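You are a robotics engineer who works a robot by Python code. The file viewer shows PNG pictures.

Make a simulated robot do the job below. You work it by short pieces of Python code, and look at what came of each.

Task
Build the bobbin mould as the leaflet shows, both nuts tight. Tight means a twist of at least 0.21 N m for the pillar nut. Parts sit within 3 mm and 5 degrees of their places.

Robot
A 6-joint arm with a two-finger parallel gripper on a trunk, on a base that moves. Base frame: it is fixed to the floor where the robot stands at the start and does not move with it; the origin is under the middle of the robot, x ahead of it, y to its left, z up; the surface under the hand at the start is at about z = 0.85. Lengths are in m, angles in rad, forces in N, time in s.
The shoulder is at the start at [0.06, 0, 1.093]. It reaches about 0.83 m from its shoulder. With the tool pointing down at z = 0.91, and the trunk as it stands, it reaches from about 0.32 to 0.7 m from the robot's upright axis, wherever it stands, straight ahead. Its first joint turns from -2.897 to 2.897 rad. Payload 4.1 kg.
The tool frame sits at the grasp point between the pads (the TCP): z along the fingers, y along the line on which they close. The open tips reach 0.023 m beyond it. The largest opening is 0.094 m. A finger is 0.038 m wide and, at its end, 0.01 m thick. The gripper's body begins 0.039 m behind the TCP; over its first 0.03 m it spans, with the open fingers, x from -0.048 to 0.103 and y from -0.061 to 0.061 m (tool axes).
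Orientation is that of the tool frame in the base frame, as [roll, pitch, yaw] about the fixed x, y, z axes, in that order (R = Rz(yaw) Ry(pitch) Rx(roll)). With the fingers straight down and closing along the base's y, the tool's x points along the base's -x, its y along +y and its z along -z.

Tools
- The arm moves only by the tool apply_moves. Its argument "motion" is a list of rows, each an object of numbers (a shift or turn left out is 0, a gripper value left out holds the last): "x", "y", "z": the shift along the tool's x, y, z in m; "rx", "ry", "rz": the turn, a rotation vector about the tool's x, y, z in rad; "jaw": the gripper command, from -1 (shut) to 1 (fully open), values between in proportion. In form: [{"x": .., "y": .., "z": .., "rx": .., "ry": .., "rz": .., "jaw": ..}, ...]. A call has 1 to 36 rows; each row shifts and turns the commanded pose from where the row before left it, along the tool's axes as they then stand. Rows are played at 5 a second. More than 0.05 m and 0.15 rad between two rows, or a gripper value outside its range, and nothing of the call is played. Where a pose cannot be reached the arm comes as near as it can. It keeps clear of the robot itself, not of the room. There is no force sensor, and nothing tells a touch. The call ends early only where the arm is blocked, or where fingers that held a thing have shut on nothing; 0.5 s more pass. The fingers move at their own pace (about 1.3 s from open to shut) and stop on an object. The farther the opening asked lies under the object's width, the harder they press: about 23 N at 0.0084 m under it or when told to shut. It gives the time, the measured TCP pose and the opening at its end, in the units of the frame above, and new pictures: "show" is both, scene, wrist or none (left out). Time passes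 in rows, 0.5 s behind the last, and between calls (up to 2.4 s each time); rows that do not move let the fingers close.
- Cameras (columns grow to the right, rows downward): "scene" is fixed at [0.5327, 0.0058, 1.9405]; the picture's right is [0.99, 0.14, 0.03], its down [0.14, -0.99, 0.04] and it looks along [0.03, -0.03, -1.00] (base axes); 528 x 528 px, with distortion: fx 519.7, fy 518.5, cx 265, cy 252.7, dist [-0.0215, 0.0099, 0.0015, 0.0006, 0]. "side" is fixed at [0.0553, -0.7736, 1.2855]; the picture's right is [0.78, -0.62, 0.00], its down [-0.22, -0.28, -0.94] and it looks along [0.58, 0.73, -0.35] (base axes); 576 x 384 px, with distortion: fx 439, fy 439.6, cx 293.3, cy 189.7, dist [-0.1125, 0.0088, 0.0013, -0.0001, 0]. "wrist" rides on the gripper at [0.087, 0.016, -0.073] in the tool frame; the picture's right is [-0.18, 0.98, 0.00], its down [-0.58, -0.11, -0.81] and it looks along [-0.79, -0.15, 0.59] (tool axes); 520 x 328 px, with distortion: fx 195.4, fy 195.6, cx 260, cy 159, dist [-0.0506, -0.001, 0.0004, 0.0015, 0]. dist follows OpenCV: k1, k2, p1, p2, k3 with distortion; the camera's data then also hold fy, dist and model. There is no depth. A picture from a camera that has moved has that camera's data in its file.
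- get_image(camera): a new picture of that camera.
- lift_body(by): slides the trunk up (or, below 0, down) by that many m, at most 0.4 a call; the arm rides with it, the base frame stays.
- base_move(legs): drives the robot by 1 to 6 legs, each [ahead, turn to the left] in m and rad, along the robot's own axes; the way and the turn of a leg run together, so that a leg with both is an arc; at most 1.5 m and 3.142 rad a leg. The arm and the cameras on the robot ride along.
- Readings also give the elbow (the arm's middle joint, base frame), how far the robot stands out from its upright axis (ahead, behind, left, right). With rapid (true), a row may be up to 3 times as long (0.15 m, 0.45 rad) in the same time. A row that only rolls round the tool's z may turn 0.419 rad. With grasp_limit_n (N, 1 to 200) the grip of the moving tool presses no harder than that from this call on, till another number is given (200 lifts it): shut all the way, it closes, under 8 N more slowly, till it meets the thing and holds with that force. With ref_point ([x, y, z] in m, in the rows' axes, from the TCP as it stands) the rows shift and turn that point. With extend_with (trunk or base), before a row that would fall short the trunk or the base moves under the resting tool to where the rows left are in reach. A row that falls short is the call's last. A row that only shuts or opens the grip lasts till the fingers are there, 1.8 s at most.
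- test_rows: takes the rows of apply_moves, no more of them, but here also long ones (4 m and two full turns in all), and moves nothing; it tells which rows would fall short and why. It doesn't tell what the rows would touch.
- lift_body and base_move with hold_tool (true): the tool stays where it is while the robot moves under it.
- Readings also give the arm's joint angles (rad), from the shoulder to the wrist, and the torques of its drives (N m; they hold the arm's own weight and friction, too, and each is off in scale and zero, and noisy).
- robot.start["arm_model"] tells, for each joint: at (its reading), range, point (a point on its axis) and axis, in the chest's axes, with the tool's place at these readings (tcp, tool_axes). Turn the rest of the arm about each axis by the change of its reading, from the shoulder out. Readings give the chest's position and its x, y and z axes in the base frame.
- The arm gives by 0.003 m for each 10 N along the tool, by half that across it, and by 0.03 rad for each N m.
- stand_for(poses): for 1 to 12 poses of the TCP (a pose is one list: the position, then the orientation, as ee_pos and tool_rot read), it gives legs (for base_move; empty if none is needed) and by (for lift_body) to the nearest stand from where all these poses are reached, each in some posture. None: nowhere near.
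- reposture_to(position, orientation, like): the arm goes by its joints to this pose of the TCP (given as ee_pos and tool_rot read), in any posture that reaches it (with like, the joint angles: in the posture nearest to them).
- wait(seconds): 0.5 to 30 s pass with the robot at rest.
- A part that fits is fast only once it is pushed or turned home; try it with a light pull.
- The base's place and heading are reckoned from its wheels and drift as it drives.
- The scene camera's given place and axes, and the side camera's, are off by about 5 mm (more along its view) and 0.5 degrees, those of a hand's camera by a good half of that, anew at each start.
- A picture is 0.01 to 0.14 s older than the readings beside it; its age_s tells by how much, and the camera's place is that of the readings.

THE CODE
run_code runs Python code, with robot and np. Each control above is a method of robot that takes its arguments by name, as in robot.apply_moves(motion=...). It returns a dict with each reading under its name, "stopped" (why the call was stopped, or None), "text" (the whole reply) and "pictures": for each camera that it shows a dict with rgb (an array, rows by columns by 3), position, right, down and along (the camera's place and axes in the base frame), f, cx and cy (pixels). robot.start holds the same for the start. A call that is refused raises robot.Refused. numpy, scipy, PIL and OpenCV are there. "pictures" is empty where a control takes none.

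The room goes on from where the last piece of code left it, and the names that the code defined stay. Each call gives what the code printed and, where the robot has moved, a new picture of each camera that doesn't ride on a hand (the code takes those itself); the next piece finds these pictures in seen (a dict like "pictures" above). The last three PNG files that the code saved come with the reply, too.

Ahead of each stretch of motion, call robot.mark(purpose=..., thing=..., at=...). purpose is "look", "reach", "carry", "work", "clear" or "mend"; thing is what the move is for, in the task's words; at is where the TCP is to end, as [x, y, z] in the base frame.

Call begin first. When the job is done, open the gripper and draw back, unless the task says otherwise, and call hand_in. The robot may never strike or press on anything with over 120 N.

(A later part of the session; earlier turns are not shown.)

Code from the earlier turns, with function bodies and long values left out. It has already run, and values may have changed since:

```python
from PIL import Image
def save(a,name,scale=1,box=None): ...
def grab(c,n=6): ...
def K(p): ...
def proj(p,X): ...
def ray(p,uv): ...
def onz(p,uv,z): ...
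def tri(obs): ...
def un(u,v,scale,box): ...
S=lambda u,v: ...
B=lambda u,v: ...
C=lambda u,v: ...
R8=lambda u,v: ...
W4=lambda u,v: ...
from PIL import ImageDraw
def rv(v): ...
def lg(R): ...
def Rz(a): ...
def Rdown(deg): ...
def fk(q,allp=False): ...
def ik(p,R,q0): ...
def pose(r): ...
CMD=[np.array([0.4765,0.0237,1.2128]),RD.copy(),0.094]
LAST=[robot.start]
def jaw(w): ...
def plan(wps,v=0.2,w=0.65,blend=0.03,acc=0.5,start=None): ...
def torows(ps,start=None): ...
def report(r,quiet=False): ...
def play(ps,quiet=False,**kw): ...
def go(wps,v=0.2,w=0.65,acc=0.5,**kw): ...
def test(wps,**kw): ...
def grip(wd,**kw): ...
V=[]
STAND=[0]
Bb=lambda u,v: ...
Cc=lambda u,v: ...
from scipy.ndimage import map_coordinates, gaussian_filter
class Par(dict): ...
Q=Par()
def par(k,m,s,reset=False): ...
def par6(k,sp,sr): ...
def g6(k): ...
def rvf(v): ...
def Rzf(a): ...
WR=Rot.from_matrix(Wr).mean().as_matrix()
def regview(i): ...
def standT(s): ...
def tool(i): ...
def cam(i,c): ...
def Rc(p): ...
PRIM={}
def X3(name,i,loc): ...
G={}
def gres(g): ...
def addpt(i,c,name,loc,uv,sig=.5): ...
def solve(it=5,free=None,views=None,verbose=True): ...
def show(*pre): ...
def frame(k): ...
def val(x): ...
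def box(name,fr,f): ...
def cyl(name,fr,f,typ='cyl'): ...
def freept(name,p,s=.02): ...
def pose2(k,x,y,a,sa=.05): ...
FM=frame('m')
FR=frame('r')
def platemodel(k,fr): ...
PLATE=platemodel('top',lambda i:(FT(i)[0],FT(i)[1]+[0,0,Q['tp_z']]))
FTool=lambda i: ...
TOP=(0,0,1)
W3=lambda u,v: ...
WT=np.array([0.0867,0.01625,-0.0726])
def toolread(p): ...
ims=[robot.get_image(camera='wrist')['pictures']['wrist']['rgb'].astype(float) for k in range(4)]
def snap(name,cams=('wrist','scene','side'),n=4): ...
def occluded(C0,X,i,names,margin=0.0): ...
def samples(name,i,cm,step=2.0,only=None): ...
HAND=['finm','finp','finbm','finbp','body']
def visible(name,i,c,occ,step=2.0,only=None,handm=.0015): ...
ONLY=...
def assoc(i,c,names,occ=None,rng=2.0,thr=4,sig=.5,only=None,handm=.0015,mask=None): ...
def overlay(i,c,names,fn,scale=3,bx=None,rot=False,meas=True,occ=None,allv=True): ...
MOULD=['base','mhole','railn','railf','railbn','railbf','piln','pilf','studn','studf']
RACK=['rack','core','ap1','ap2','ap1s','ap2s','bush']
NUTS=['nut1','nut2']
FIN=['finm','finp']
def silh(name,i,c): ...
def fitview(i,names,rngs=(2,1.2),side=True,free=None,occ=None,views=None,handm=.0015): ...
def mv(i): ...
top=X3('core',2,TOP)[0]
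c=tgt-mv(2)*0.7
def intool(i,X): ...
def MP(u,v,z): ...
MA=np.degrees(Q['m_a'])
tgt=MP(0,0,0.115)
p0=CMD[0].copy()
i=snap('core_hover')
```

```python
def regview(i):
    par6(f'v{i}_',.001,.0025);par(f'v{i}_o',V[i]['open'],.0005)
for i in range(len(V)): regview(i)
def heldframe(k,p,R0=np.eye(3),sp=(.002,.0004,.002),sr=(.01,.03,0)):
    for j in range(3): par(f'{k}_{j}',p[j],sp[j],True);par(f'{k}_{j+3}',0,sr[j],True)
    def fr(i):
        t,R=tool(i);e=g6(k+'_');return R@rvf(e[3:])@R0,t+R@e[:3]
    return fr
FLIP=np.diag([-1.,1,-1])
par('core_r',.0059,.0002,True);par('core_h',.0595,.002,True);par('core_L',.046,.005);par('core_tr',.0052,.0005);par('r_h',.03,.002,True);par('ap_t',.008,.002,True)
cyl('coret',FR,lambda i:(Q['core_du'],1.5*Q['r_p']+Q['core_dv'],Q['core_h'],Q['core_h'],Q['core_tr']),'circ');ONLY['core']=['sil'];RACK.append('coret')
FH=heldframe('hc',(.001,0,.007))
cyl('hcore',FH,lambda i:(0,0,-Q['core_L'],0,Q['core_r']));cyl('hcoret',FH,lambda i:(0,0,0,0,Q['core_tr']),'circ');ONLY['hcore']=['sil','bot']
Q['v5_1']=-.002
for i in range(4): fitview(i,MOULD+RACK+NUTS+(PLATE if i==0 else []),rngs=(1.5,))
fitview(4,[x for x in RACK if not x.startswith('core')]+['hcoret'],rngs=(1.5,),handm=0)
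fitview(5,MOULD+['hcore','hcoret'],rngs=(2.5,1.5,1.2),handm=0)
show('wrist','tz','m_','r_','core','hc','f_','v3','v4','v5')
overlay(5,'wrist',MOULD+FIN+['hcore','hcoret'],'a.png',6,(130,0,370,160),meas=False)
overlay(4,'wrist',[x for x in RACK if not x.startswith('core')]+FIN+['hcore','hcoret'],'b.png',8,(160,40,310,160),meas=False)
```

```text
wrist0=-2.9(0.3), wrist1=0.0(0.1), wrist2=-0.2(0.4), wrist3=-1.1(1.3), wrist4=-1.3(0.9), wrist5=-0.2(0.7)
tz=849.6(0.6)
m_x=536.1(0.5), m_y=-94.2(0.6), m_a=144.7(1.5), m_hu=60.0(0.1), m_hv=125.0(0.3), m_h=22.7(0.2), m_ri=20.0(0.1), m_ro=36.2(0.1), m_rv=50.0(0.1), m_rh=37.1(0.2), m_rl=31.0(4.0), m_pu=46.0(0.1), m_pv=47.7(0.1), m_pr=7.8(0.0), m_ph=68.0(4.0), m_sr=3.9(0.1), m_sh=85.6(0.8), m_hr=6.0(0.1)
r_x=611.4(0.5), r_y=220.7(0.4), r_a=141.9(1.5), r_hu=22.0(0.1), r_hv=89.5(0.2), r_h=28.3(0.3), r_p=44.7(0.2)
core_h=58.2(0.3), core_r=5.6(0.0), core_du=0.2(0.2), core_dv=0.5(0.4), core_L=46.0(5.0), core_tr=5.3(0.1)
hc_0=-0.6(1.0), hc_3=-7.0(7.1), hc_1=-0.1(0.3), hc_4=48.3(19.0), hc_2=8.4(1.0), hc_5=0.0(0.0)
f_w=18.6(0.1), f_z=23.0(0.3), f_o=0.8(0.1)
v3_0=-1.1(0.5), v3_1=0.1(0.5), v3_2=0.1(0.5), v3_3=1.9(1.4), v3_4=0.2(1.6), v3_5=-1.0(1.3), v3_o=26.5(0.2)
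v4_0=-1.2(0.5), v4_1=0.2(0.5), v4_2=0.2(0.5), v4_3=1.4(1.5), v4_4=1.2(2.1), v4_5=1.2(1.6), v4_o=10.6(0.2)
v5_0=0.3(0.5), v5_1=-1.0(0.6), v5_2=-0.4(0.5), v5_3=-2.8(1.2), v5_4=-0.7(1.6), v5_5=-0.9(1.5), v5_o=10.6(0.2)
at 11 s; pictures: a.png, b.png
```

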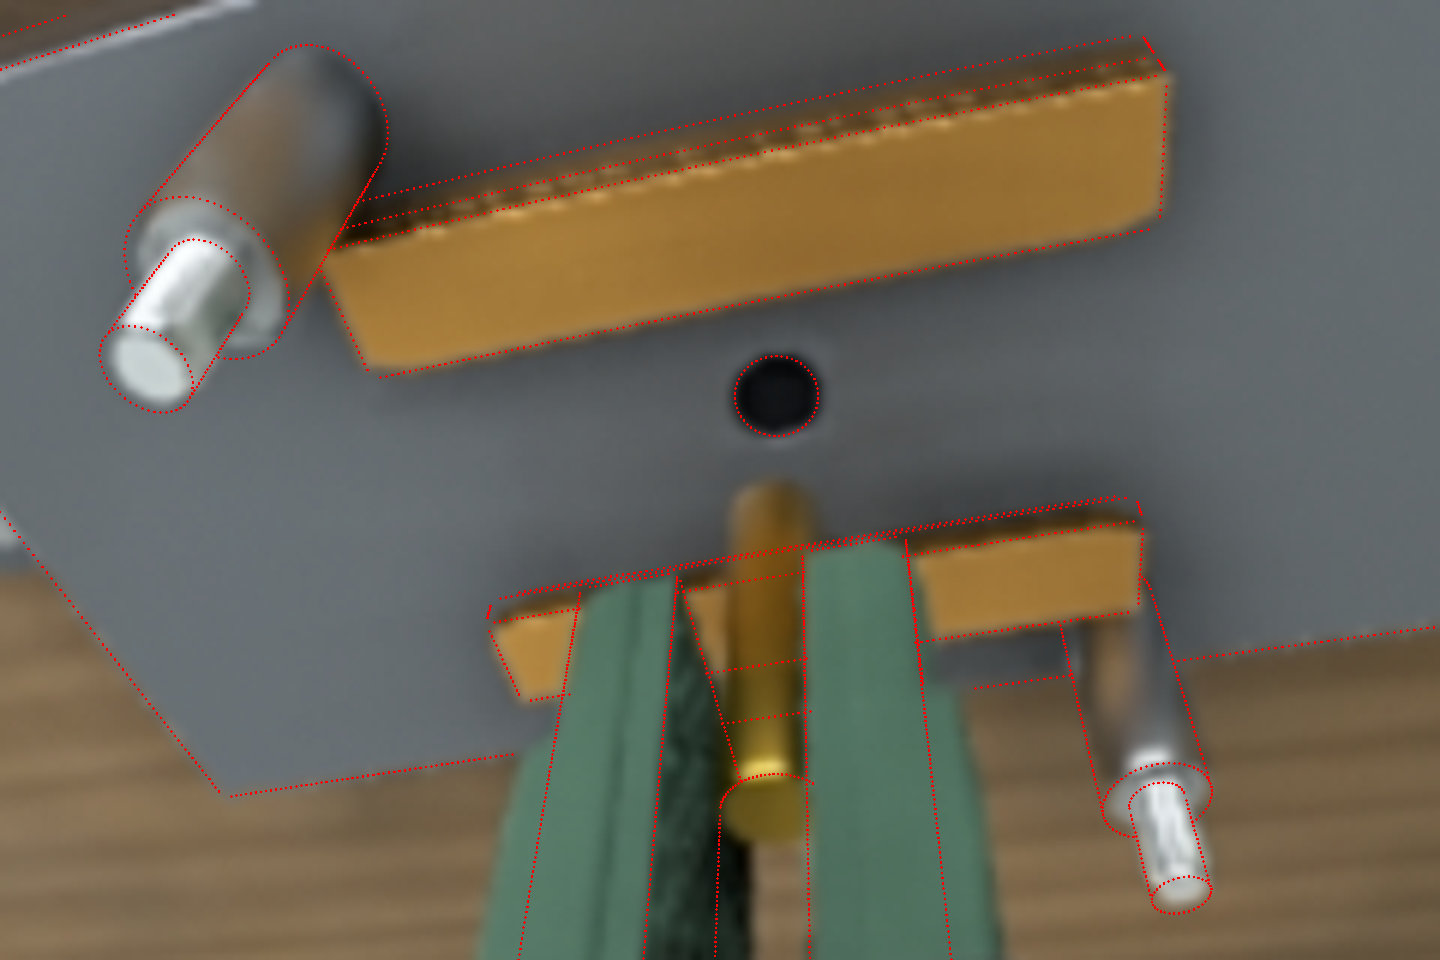

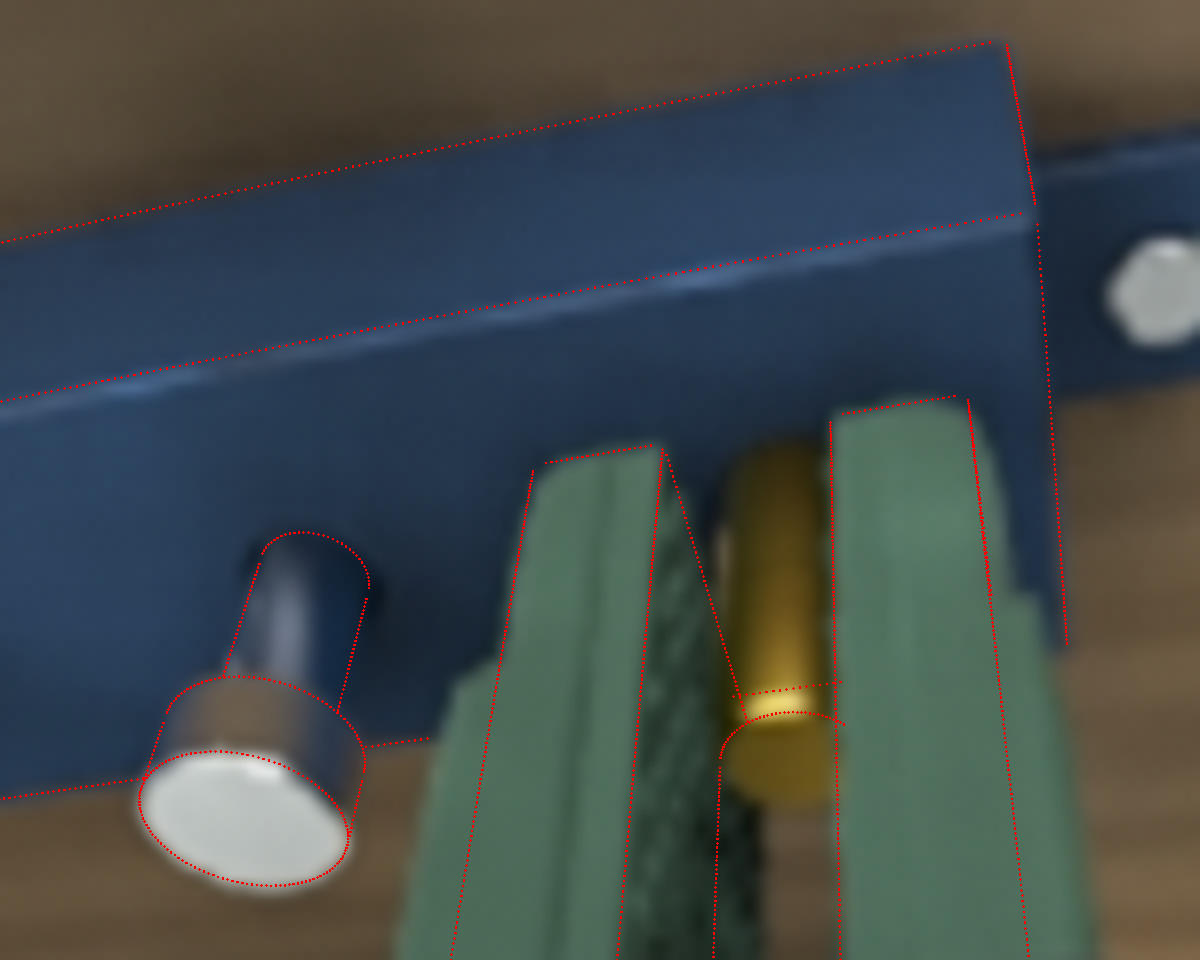

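```python
def ridge(i,c,name,only,occ,rng=2.5,thr=2,sig=.5):
    im=V[i][c]['rgb'].astype(float).mean(2);loc,uv,n=visible(name,i,c,occ,only=only);G.pop((i,c,name,'r'),None)
    if not len(loc): return
    ds=np.arange(-rng-3,rng+3.01,.1);tv=np.c_[n[:,1],-n[:,0]];prof=0
    for o in(-1,0,1):
        pp=uv[:,None]+ds[None,:,None]*n[:,None]+o*tv[:,None];prof=prof+map_coordinates(im,[pp[...,1],pp[...,0]],order=1,mode='nearest')/3
    gr=-gaussian_filter(prof,(0,7),order=(0,2),mode='nearest',truncate=6)*100;gr[:,np.abs(ds)>rng]=0;j=gr.argmax(1);ok=gr.max(1)>thr
    if ok.sum()>=3: G[(i,c,name,'r')]=dict(i=i,c=c,p=name,loc=loc[ok],uv=(uv+ds[j][:,None]*n)[ok],n=n[ok],sig=sig*max(1,np.sqrt(ok.sum()/40)),hub=.7)
for i in(1,2,3,4): ridge(i,'wrist','rack',['-0+'],RACK)
FH=heldframe('hc',(.001,0,.007),FLIP)
cyl('hcore',FH,lambda i:(0,0,-Q['core_L'],0,Q['core_r']));cyl('hcoret',FH,lambda i:(0,0,0,0,Q['core_tr']),'circ')
Q['r_h']=.03
solve(3)
for i in range(4): fitview(i,MOULD+RACK+NUTS+(PLATE if i==0 else []),rngs=(2,))
fitview(4,[x for x in RACK if not x.startswith('core')]+['hcoret'],rngs=(2,),handm=0)
fitview(5,MOULD+['hcore','hcoret'],rngs=(2.5,1.5),handm=0)
assoc(5,'side',['hcore'],MOULD,only=['sil'],rng=1.5);solve(3)
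show('wrist','tz','m_','r_','core','hc','f_','v3','v4','v5')
print(intool(4,X3('core',4,TOP))*1e3)
overlay(5,'wrist',MOULD+FIN+['hcore','hcoret'],'a.png',9,(200,40,320,160),meas=False)
overlay(3,'wrist',RACK+FIN,'b.png',6,(60,20,330,170),meas=False)
overlay(5,'side',MOULD+FIN+['hcore'],'c.png',16,(245,185,300,240),meas=False)
```

```text
n 6275 median abs res 0.172
n 6596 median abs res 0.177
wrist0=-2.9(0.3), wrist1=0.0(0.1), wrist2=-0.2(0.4), wrist3=0.1(1.2), wrist4=-1.6(0.9), wrist5=-0.4(0.7)
tz=849.6(0.6)
m_x=536.3(0.5), m_y=-94.0(0.6), m_a=145.1(1.5), m_hu=59.9(0.1), m_hv=125.0(0.3), m_h=22.7(0.2), m_ri=20.0(0.1), m_ro=36.2(0.1), m_rv=50.0(0.1), m_rh=37.1(0.2), m_rl=31.0(4.0), m_pu=45.9(0.1), m_pv=47.8(0.1), m_pr=7.9(0.0), m_ph=68.0(4.0), m_sr=4.0(0.0), m_sh=85.6(0.8), m_hr=6.0(0.1)
r_x=611.3(0.5), r_y=220.6(0.4), r_a=142.7(1.4), r_hu=21.6(0.1), r_hv=89.5(0.2), r_h=29.5(0.1), r_p=44.6(0.2)
core_h=58.8(0.3), core_r=5.6(0.0), core_du=0.3(0.2), core_dv=0.6(0.4), core_L=53.0(1.2), core_tr=5.3(0.1)
hc_0=2.2(0.5), hc_3=-7.9(4.8), hc_1=-0.1(0.2), hc_4=-35.2(15.0), hc_2=14.5(0.6), hc_5=0.0(0.0)
f_w=18.6(0.1), f_z=22.8(0.3), f_o=0.8(0.1)
v3_0=-1.1(0.5), v3_1=0.2(0.5), v3_2=0.3(0.5), v3_3=1.8(1.3), v3_4=-0.8(1.6), v3_5=-0.7(1.3), v3_o=26.5(0.2)
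v4_0=-1.2(0.5), v4_1=0.2(0.5), v4_2=0.3(0.5), v4_3=1.8(1.4), v4_4=-1.0(1.8), v4_5=-0.1(1.3), v4_o=10.6(0.2)
v5_0=0.5(0.5), v5_1=-0.9(0.6), v5_2=-0.6(0.5), v5_3=-3.1(1.2), v5_4=-0.1(1.6), v5_5=-1.4(1.5), v5_o=10.6(0.2)
[[0.843  0.1    7.3313]]
at 11 s; pictures: a.png, b.png, c.png
```

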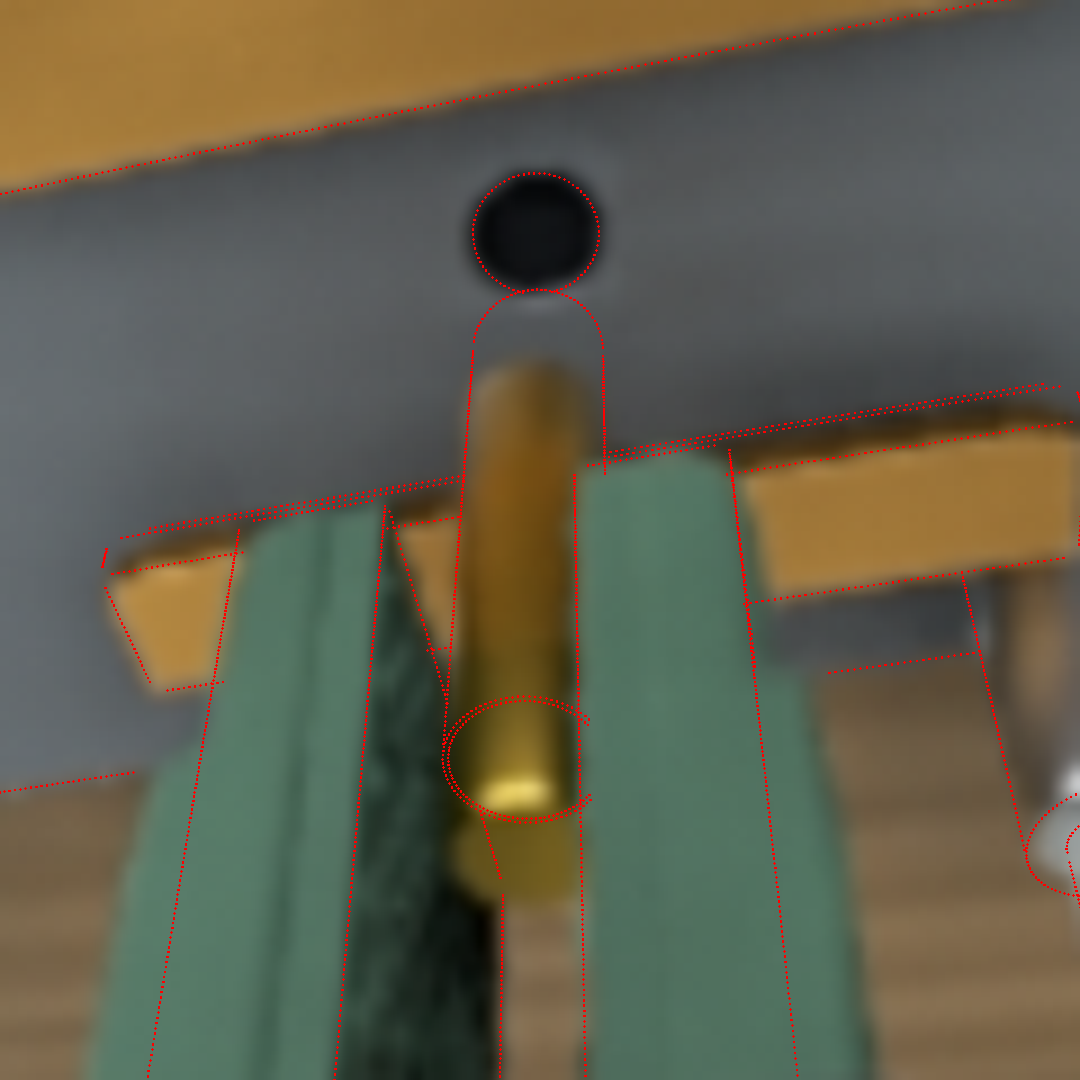

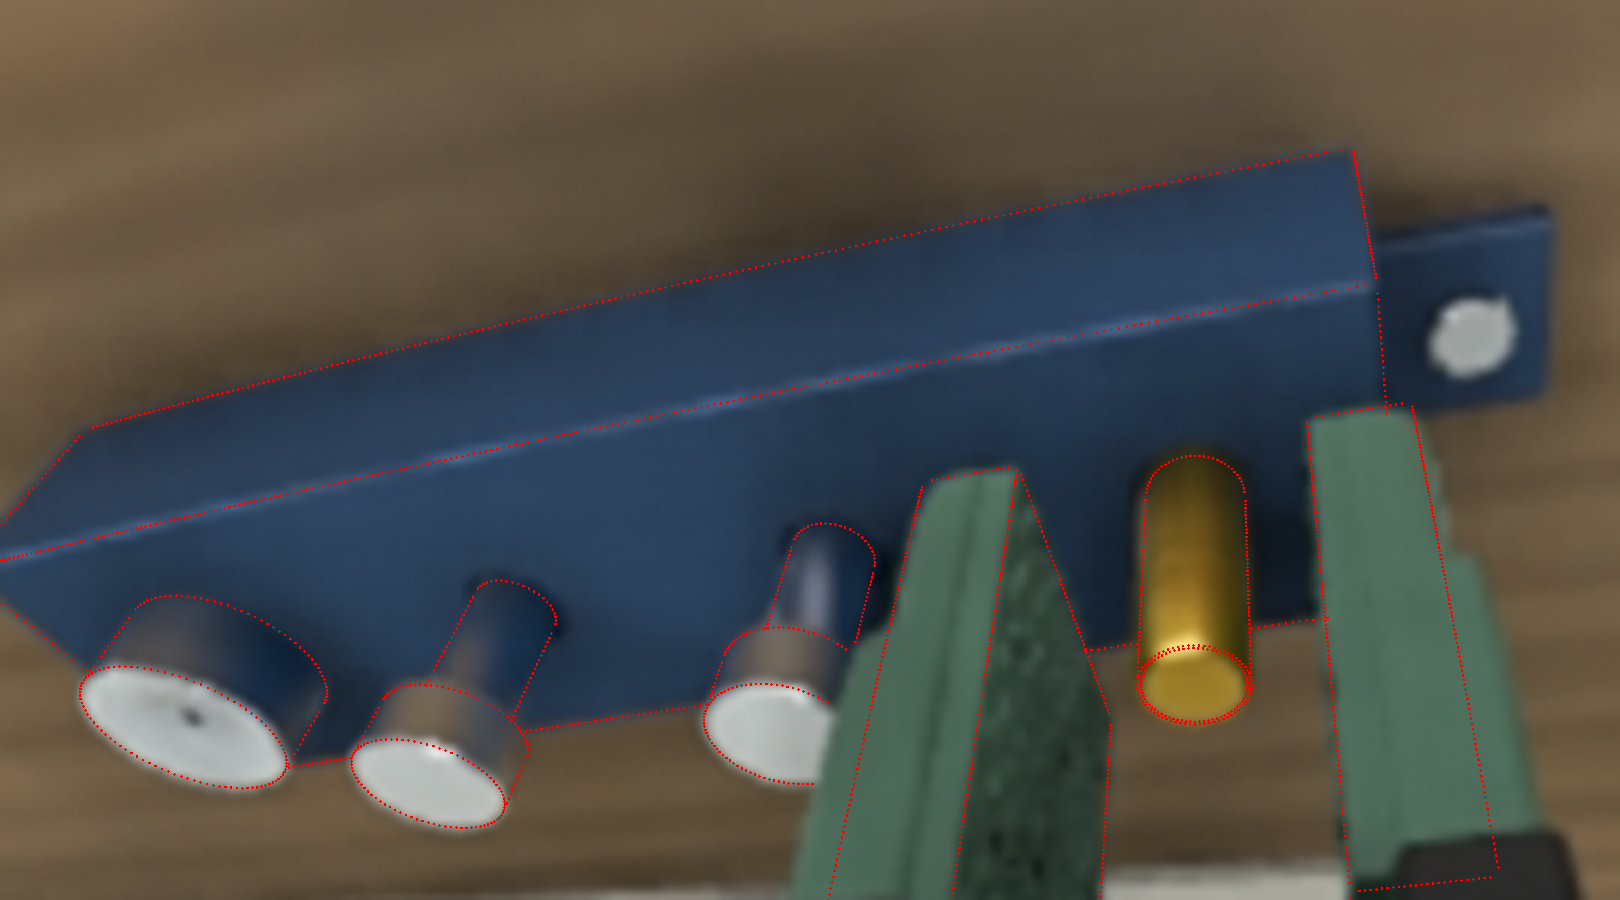

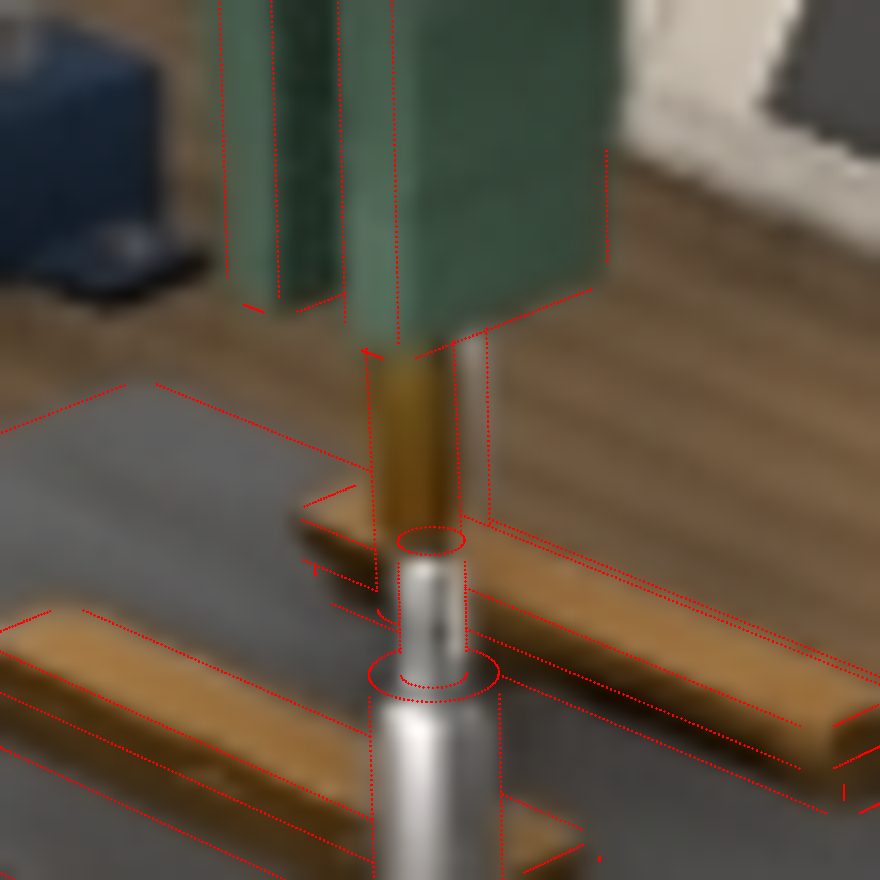

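```python
def drop(f):
    for k in [k for k in G if f(k)]: del G[k]
drop(lambda k:k[2] in('hcore','hcoret') or (k[2].startswith('stud') and k[3]=='pt'))
FH=heldframe('hc',(.0008,0,.0068),FLIP,sp=(.0006,.0003,.001),sr=(.005,.015,0));Q['core_L']=.046
par('m_sh',.083,.003,True);par('m_str',.003,.0005)
for n,s in (('n',-1),('f',1)): cyl('studt'+n,FM,lambda i,s=s:(s*Q['m_pu'],s*Q['m_pv'],Q['m_sh'],Q['m_sh'],Q['m_str']),'circ')
fitview(5,MOULD+['hcore','hcoret','studtn'],rngs=(2.5,1.5),handm=0)
show('wrist','tz','m_','core','hc','v5')
overlay(5,'wrist',MOULD+FIN+['hcore','hcoret','studtn','studtf'],'a.png',7,(135,20,345,160),meas=False)
def inM(X):
    R,t=FM(0);return (np.atleast_2d(X)-t)@R
print(inM(X3('hcore',5,[(0,0,-1),(0,0,1)]))*1e3)
```

```text
wrist0=-2.9(0.3), wrist1=0.0(0.1), wrist2=0.0(0.4), wrist3=0.3(1.2), wrist4=-1.6(0.9), wrist5=-0.4(0.7)
tz=849.4(0.6)
m_x=536.4(0.5), m_y=-94.0(0.6), m_a=145.2(1.5), m_hu=60.0(0.1), m_hv=125.0(0.3), m_h=22.7(0.2), m_ri=20.0(0.1), m_ro=36.2(0.1), m_rv=50.0(0.1), m_rh=37.0(0.2), m_rl=31.0(4.0), m_pu=46.0(0.1), m_pv=47.9(0.1), m_pr=7.9(0.0), m_ph=68.0(4.0), m_sr=4.0(0.0), m_sh=84.4(0.4), m_hr=6.1(0.1), m_str=3.1(0.1)
core_h=58.9(0.3), core_r=5.7(0.0), core_du=0.2(0.2), core_dv=0.5(0.4), core_L=48.7(1.0), core_tr=5.1(0.1)
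hc_0=0.6(0.5), hc_3=-2.1(3.4), hc_1=-0.0(0.1), hc_4=3.3(11.5), hc_2=7.2(0.5), hc_5=0.0(0.0)
v5_0=0.5(0.5), v5_1=-0.9(0.6), v5_2=-0.6(0.5), v5_3=-3.0(1.2), v5_4=-0.3(1.6), v5_5=-1.4(1.5), v5_o=10.6(0.2)
[[ -2.2241   0.4793  57.9371]
 [ -1.9207   0.4404 106.6174]]
at 11 s; pictures: a.png
```

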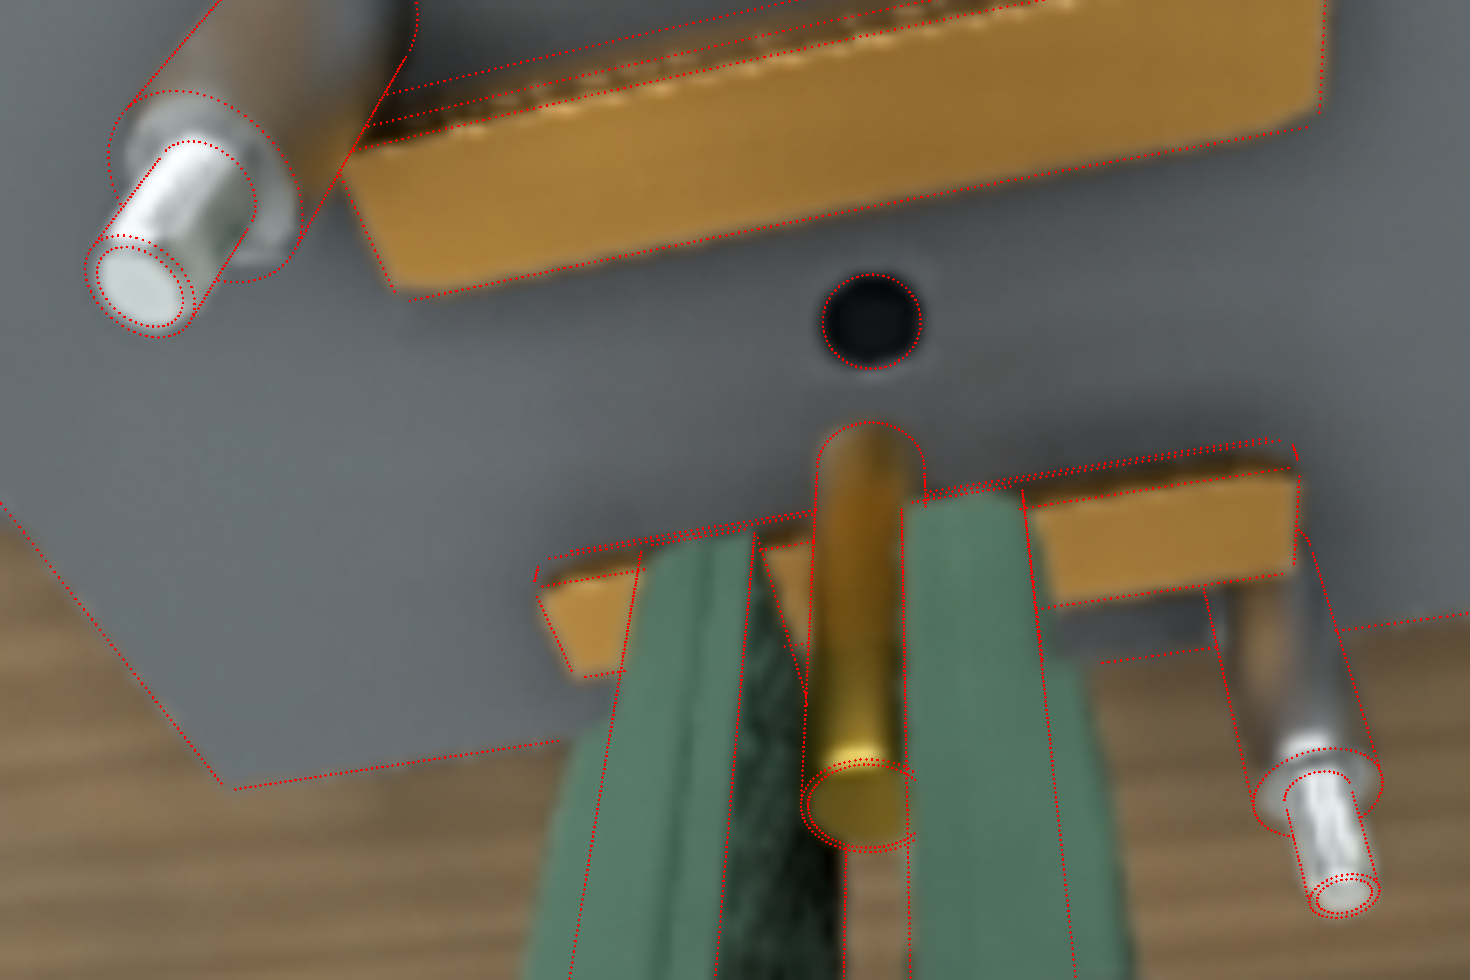

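```python
def MD(u,v,z): return FM(0)[0]@np.array([u,v,z],float)
p0=CMD[0].copy()
go([(p0+MD(.0018,-.0005,-.015),),(p0+MD(.0018,-.0005,-.0305),)],v=0.06)
i=snap('core_low')
fitview(i,MOULD+['hcore','hcoret','studtn'],rngs=(3,1.5),handm=0)
assoc(i,'side',['hcore'],MOULD,only=['sil'],rng=1.5);solve(2)
show('hc','core_L',f'v{i}')
print(inM(X3('hcore',i,[(0,0,-1),(0,0,1)]))*1e3)
overlay(i,'wrist',MOULD+FIN+['hcore','hcoret','studtn','studtf'],'a.png',5,(100,20,400,200),meas=False)
```

```text
t 12.0 pos [ 0.5385 -0.095   0.9332] err mm [ 0.8  0.2 -0.8] rot mrad [ 0.4  1.1 -1.2] open 0.0106 stopped None
   q [0.195, 0.66, 0.0, 1.677, 0.0, 0.806, -0.34] tau [0.43, -22.01, 1.1, -8.81, 0.11, 0.03, 0.07] chest z 1.0927
view 6 core_low rest [ 0.5385 -0.096   0.9322] err [ 0.8 -0.8 -1.8] [-0.3  2.6 -0.3]
n 7455 median abs res 0.178
hc_0=0.4(0.4), hc_3=-4.2(2.9), hc_1=-0.1(0.1), hc_4=3.4(10.0), hc_2=7.4(0.5), hc_5=0.0(0.0)
core_L=49.4(0.8)
v6_0=-0.7(0.5), v6_1=0.9(0.5), v6_2=-0.2(0.4), v6_3=-0.9(1.0), v6_4=-2.0(1.4), v6_5=-0.6(1.3), v6_o=10.7(0.2)
[[ 0.4011 -0.6848 25.9426]
 [ 0.6071 -0.8381 75.2939]]
at 12 s; pictures: scene, side, a.png
```

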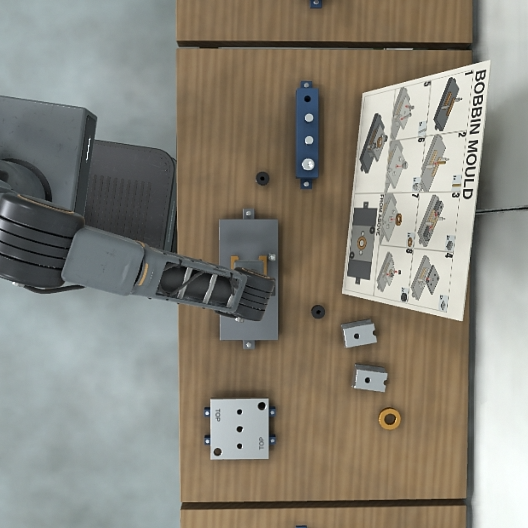

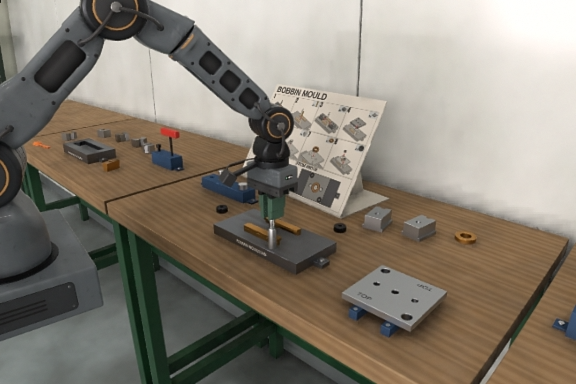

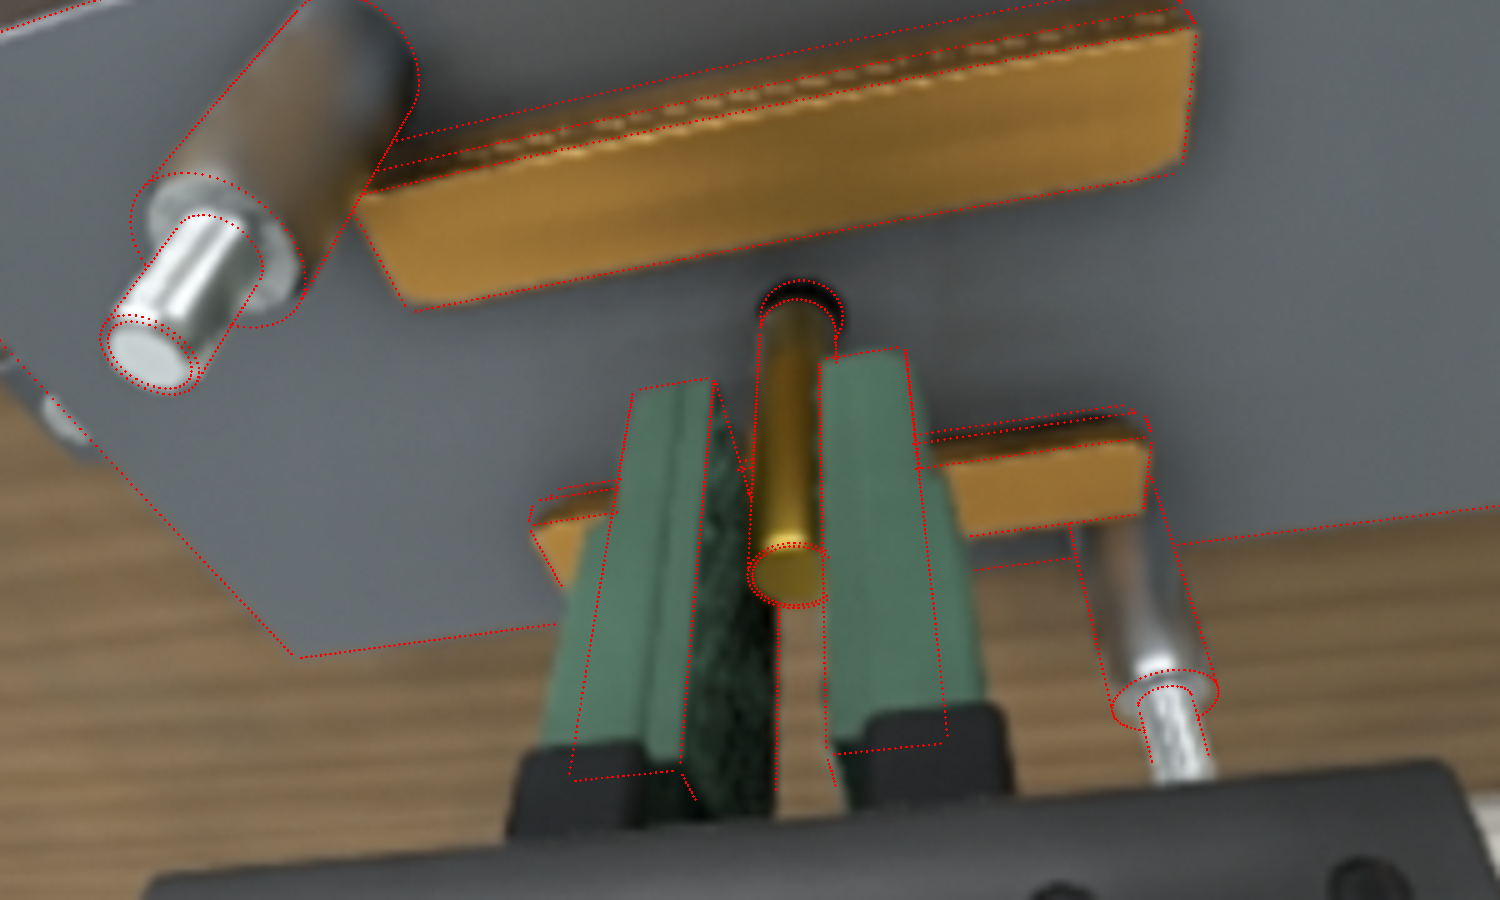

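```python
p0=CMD[0].copy()
go([(p0+MD(-.0003,.0007,-.002),),(p0+MD(-.0003,.0007,-.012),)],v=0.015)
i=snap('core_in1')
fitview(i,MOULD+['hcoret','studtn'],occ=MOULD+['hcore'],rngs=(3,1.5),handm=0,views=[i],free=lambda k:k.startswith(f'v{i}_'))
print(inM(X3('hcore',i,[(0,0,-1),(0,0,1)]))*1e3)
overlay(i,'wrist',MOULD+FIN+['hcore','hcoret','studtn','studtf'],'a.png',5,(100,20,400,200),meas=False)
```

```text
t 13.7 pos [ 0.5392 -0.0933  0.9227] err mm [1.9 1.2 0.7] rot mrad [ 0.7 -0.9 -1.2] open 0.0106 stopped None
   q [0.194, 0.681, 0.0, 1.681, -0.002, 0.782, -0.337] tau [0.66, -21.11, 1.17, -8.59, 0.17, -0.04, 0.03] chest z 1.0927
view 7 core_in1 rest [ 0.5377 -0.0939  0.9225] err [0.4 0.6 0.5] [ 0.2  0.7 -0.4]
[[ 0.3249  0.1395 15.1186]
 [ 0.4899  0.0062 64.47  ]]
at 14 s; pictures: scene, side, a.png
```

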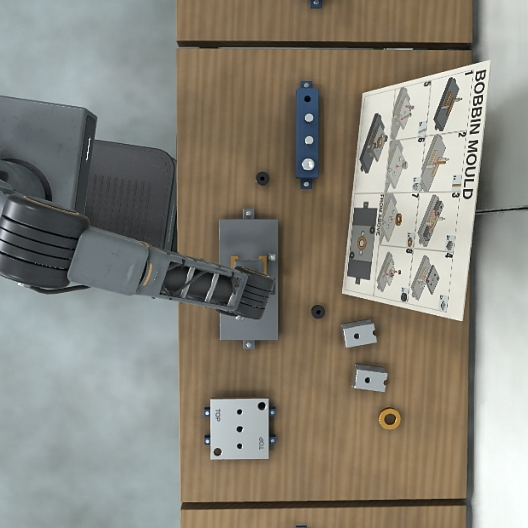

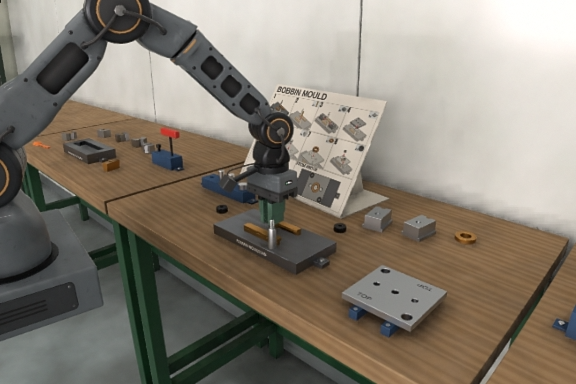

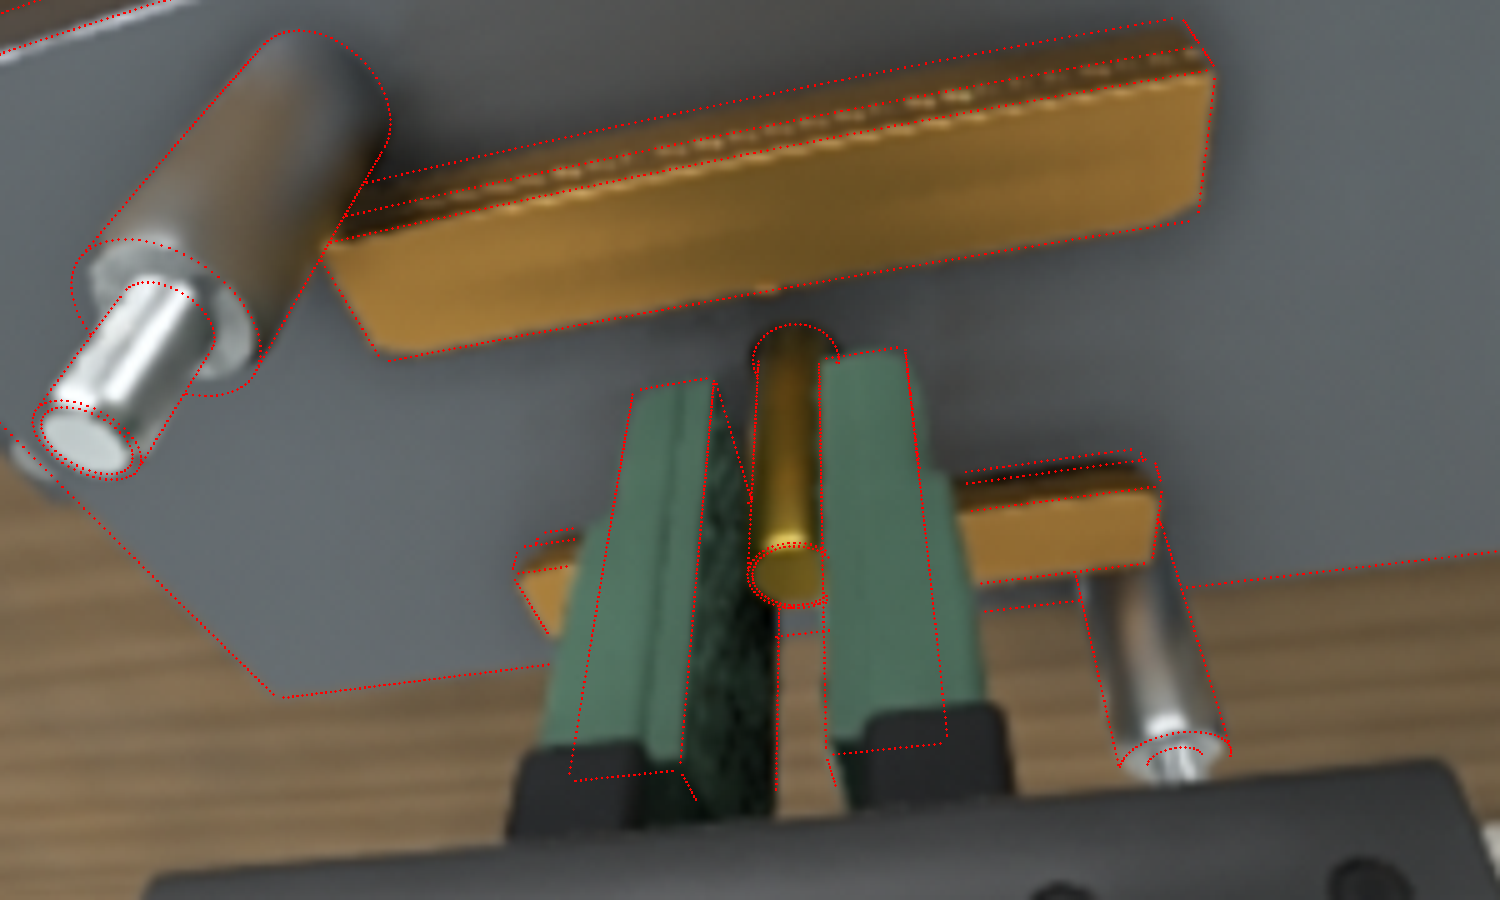

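```python
def locate(i,names,occ=None,rngs=(3,1.5),extra=(),handm=.0005,side=True):
    fitview(i,names,occ=occ,rngs=rngs,handm=handm,views=[i],side=side,free=lambda k:k.startswith((f'v{i}_',)+tuple(extra)))
p0=CMD[0].copy()
robot.mark(purpose='work',thing='core pin',at=(p0+MD(-.0002,0,-.0115)).tolist())
go([(p0+MD(-.0002,0,-.0115),)],v=0.015)
i=snap('core_in2')
locate(i,MOULD+['studtn'],occ=MOULD+['hcore'])
print(inM(X3('hcore',i,[(0,0,-1),(0,0,1)]))*1e3)
overlay(i,'wrist',MOULD+FIN+['hcore','hcoret','studtn','studtf'],'a.png',5,(100,20,400,200),meas=False)
```

```text
t 15.2 pos [ 0.5374 -0.0948  0.9111] err mm [ 0.3 -0.2  0.6] rot mrad [ 0.7 -0.9 -1.2] open 0.0106 stopped None
   q [0.194, 0.702, 0.0, 1.679, 0.0, 0.761, -0.339] tau [0.66, -18.39, 1.14, -7.07, 0.11, -0.18, 0.07] chest z 1.0928
view 8 core_in2 rest [ 0.537 -0.094  0.911] err [-0.1  0.6  0.5] [ 0.3 -0.7 -0.4]
[[ 0.3701  0.2032  4.996 ]
 [ 0.4327  0.0645 54.3478]]
at 15 s; pictures: scene, side, a.png
```

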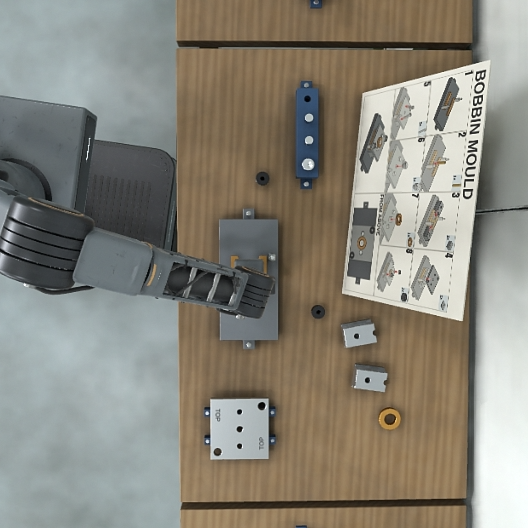

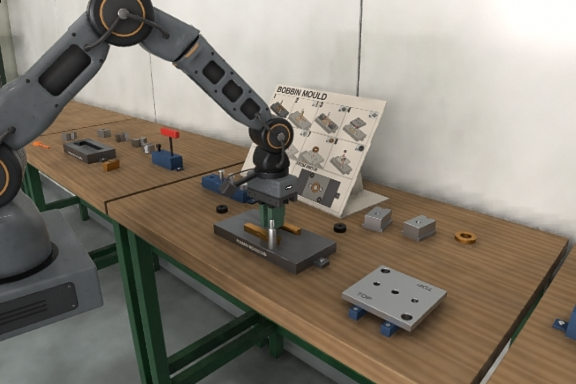

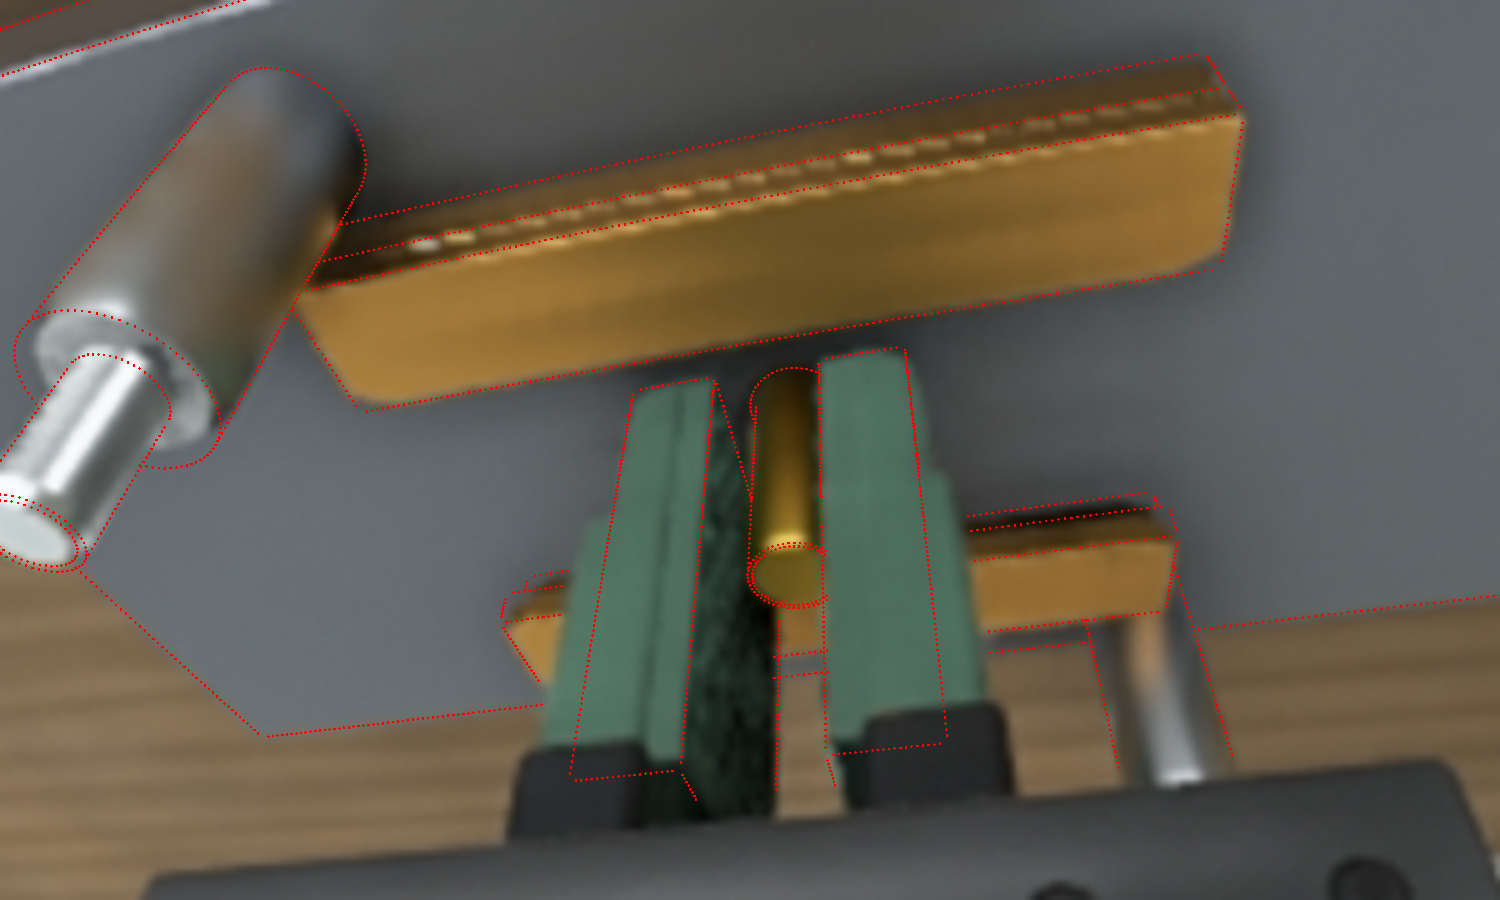

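```python
p0=CMD[0].copy()
go([(p0+MD(-.0002,0,-.003),)],v=0.015)
i=snap('core_in3')
locate(i,MOULD+['studtn'],occ=MOULD+['hcore'])
print(inM(X3('hcore',i,[(0,0,-1),(0,0,1)]))*1e3)
overlay(i,'wrist',MOULD+FIN+['hcore','hcoret','studtn','studtf'],'a.png',5,(100,20,400,200),meas=False)
```

```text
t 16.1 pos [ 0.5375 -0.0948  0.9111] err mm [ 0.6 -0.2  3.6] rot mrad [ 0.7 -0.9 -1.2] open 0.0106 stopped None
   q [0.194, 0.703, 0.0, 1.677, -0.002, 0.761, -0.337] tau [0.79, -17.03, 1.12, -5.79, 0.14, -0.16, 0.05] chest z 1.0931
view 9 core_in3 rest [ 0.5371 -0.094   0.9109] err [0.2 0.6 3.4] [ 0.1 -0.7 -0.4]
[[ 0.4433  0.1839  4.9628]
 [ 0.4713  0.0593 54.3146]]
at 16 s; pictures: scene, side, a.png
```

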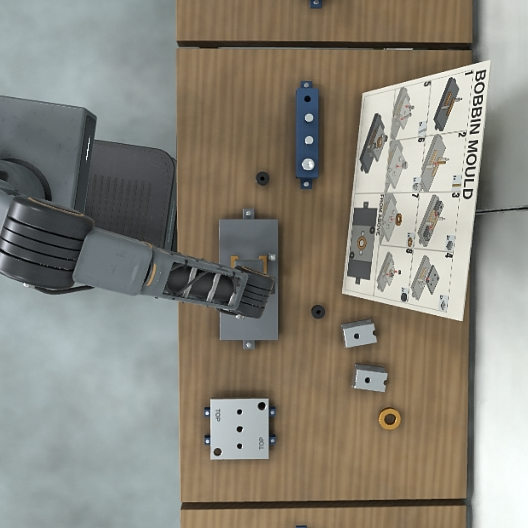

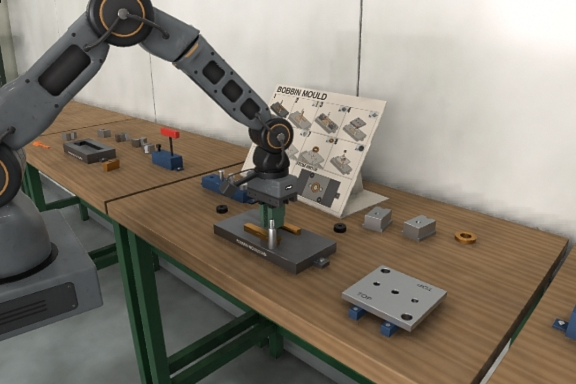

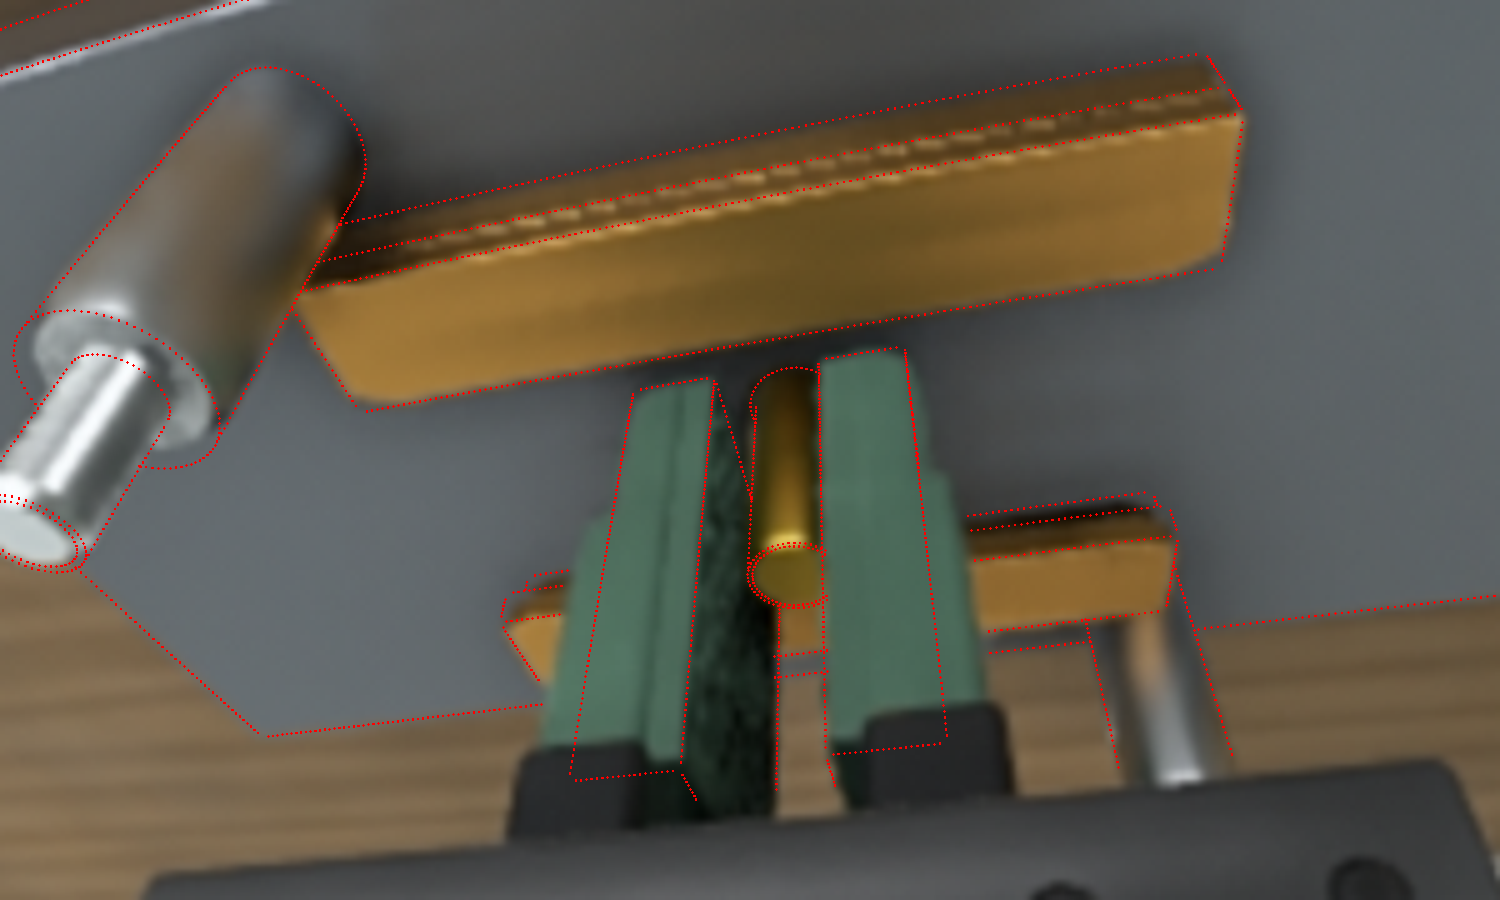

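```python
p0=CMD[0].copy()
go([(p0+MD(0,0,.007),)],v=0.02)
i=snap('core_pull')
locate(i,MOULD+['studtn'],occ=MOULD+['hcore'])
print(inM(X3('hcore',i,[(0,0,-1),(0,0,1)]))*1e3)
```

```text
t 17.4 pos [ 0.538  -0.0939  0.9142] err mm [ 1.1  0.7 -0.3] rot mrad [-2.  -4.3 -0.2] open 0.0106 stopped None
   q [0.195, 0.693, 0.0, 1.686, 0.0, 0.759, -0.339] tau [1.18, -21.95, 1.32, -6.99, 0.16, 0.46, 0.01] chest z 1.0921
view 10 core_pull rest [ 0.5366 -0.0947  0.9147] err [-0.3 -0.1  0.2] [-1.8 -3.5 -0.4]
[[ 0.0183 -0.0287  7.3929]
 [ 0.1036 -0.1502 56.7447]]
at 17 s; pictures: scene, side
```

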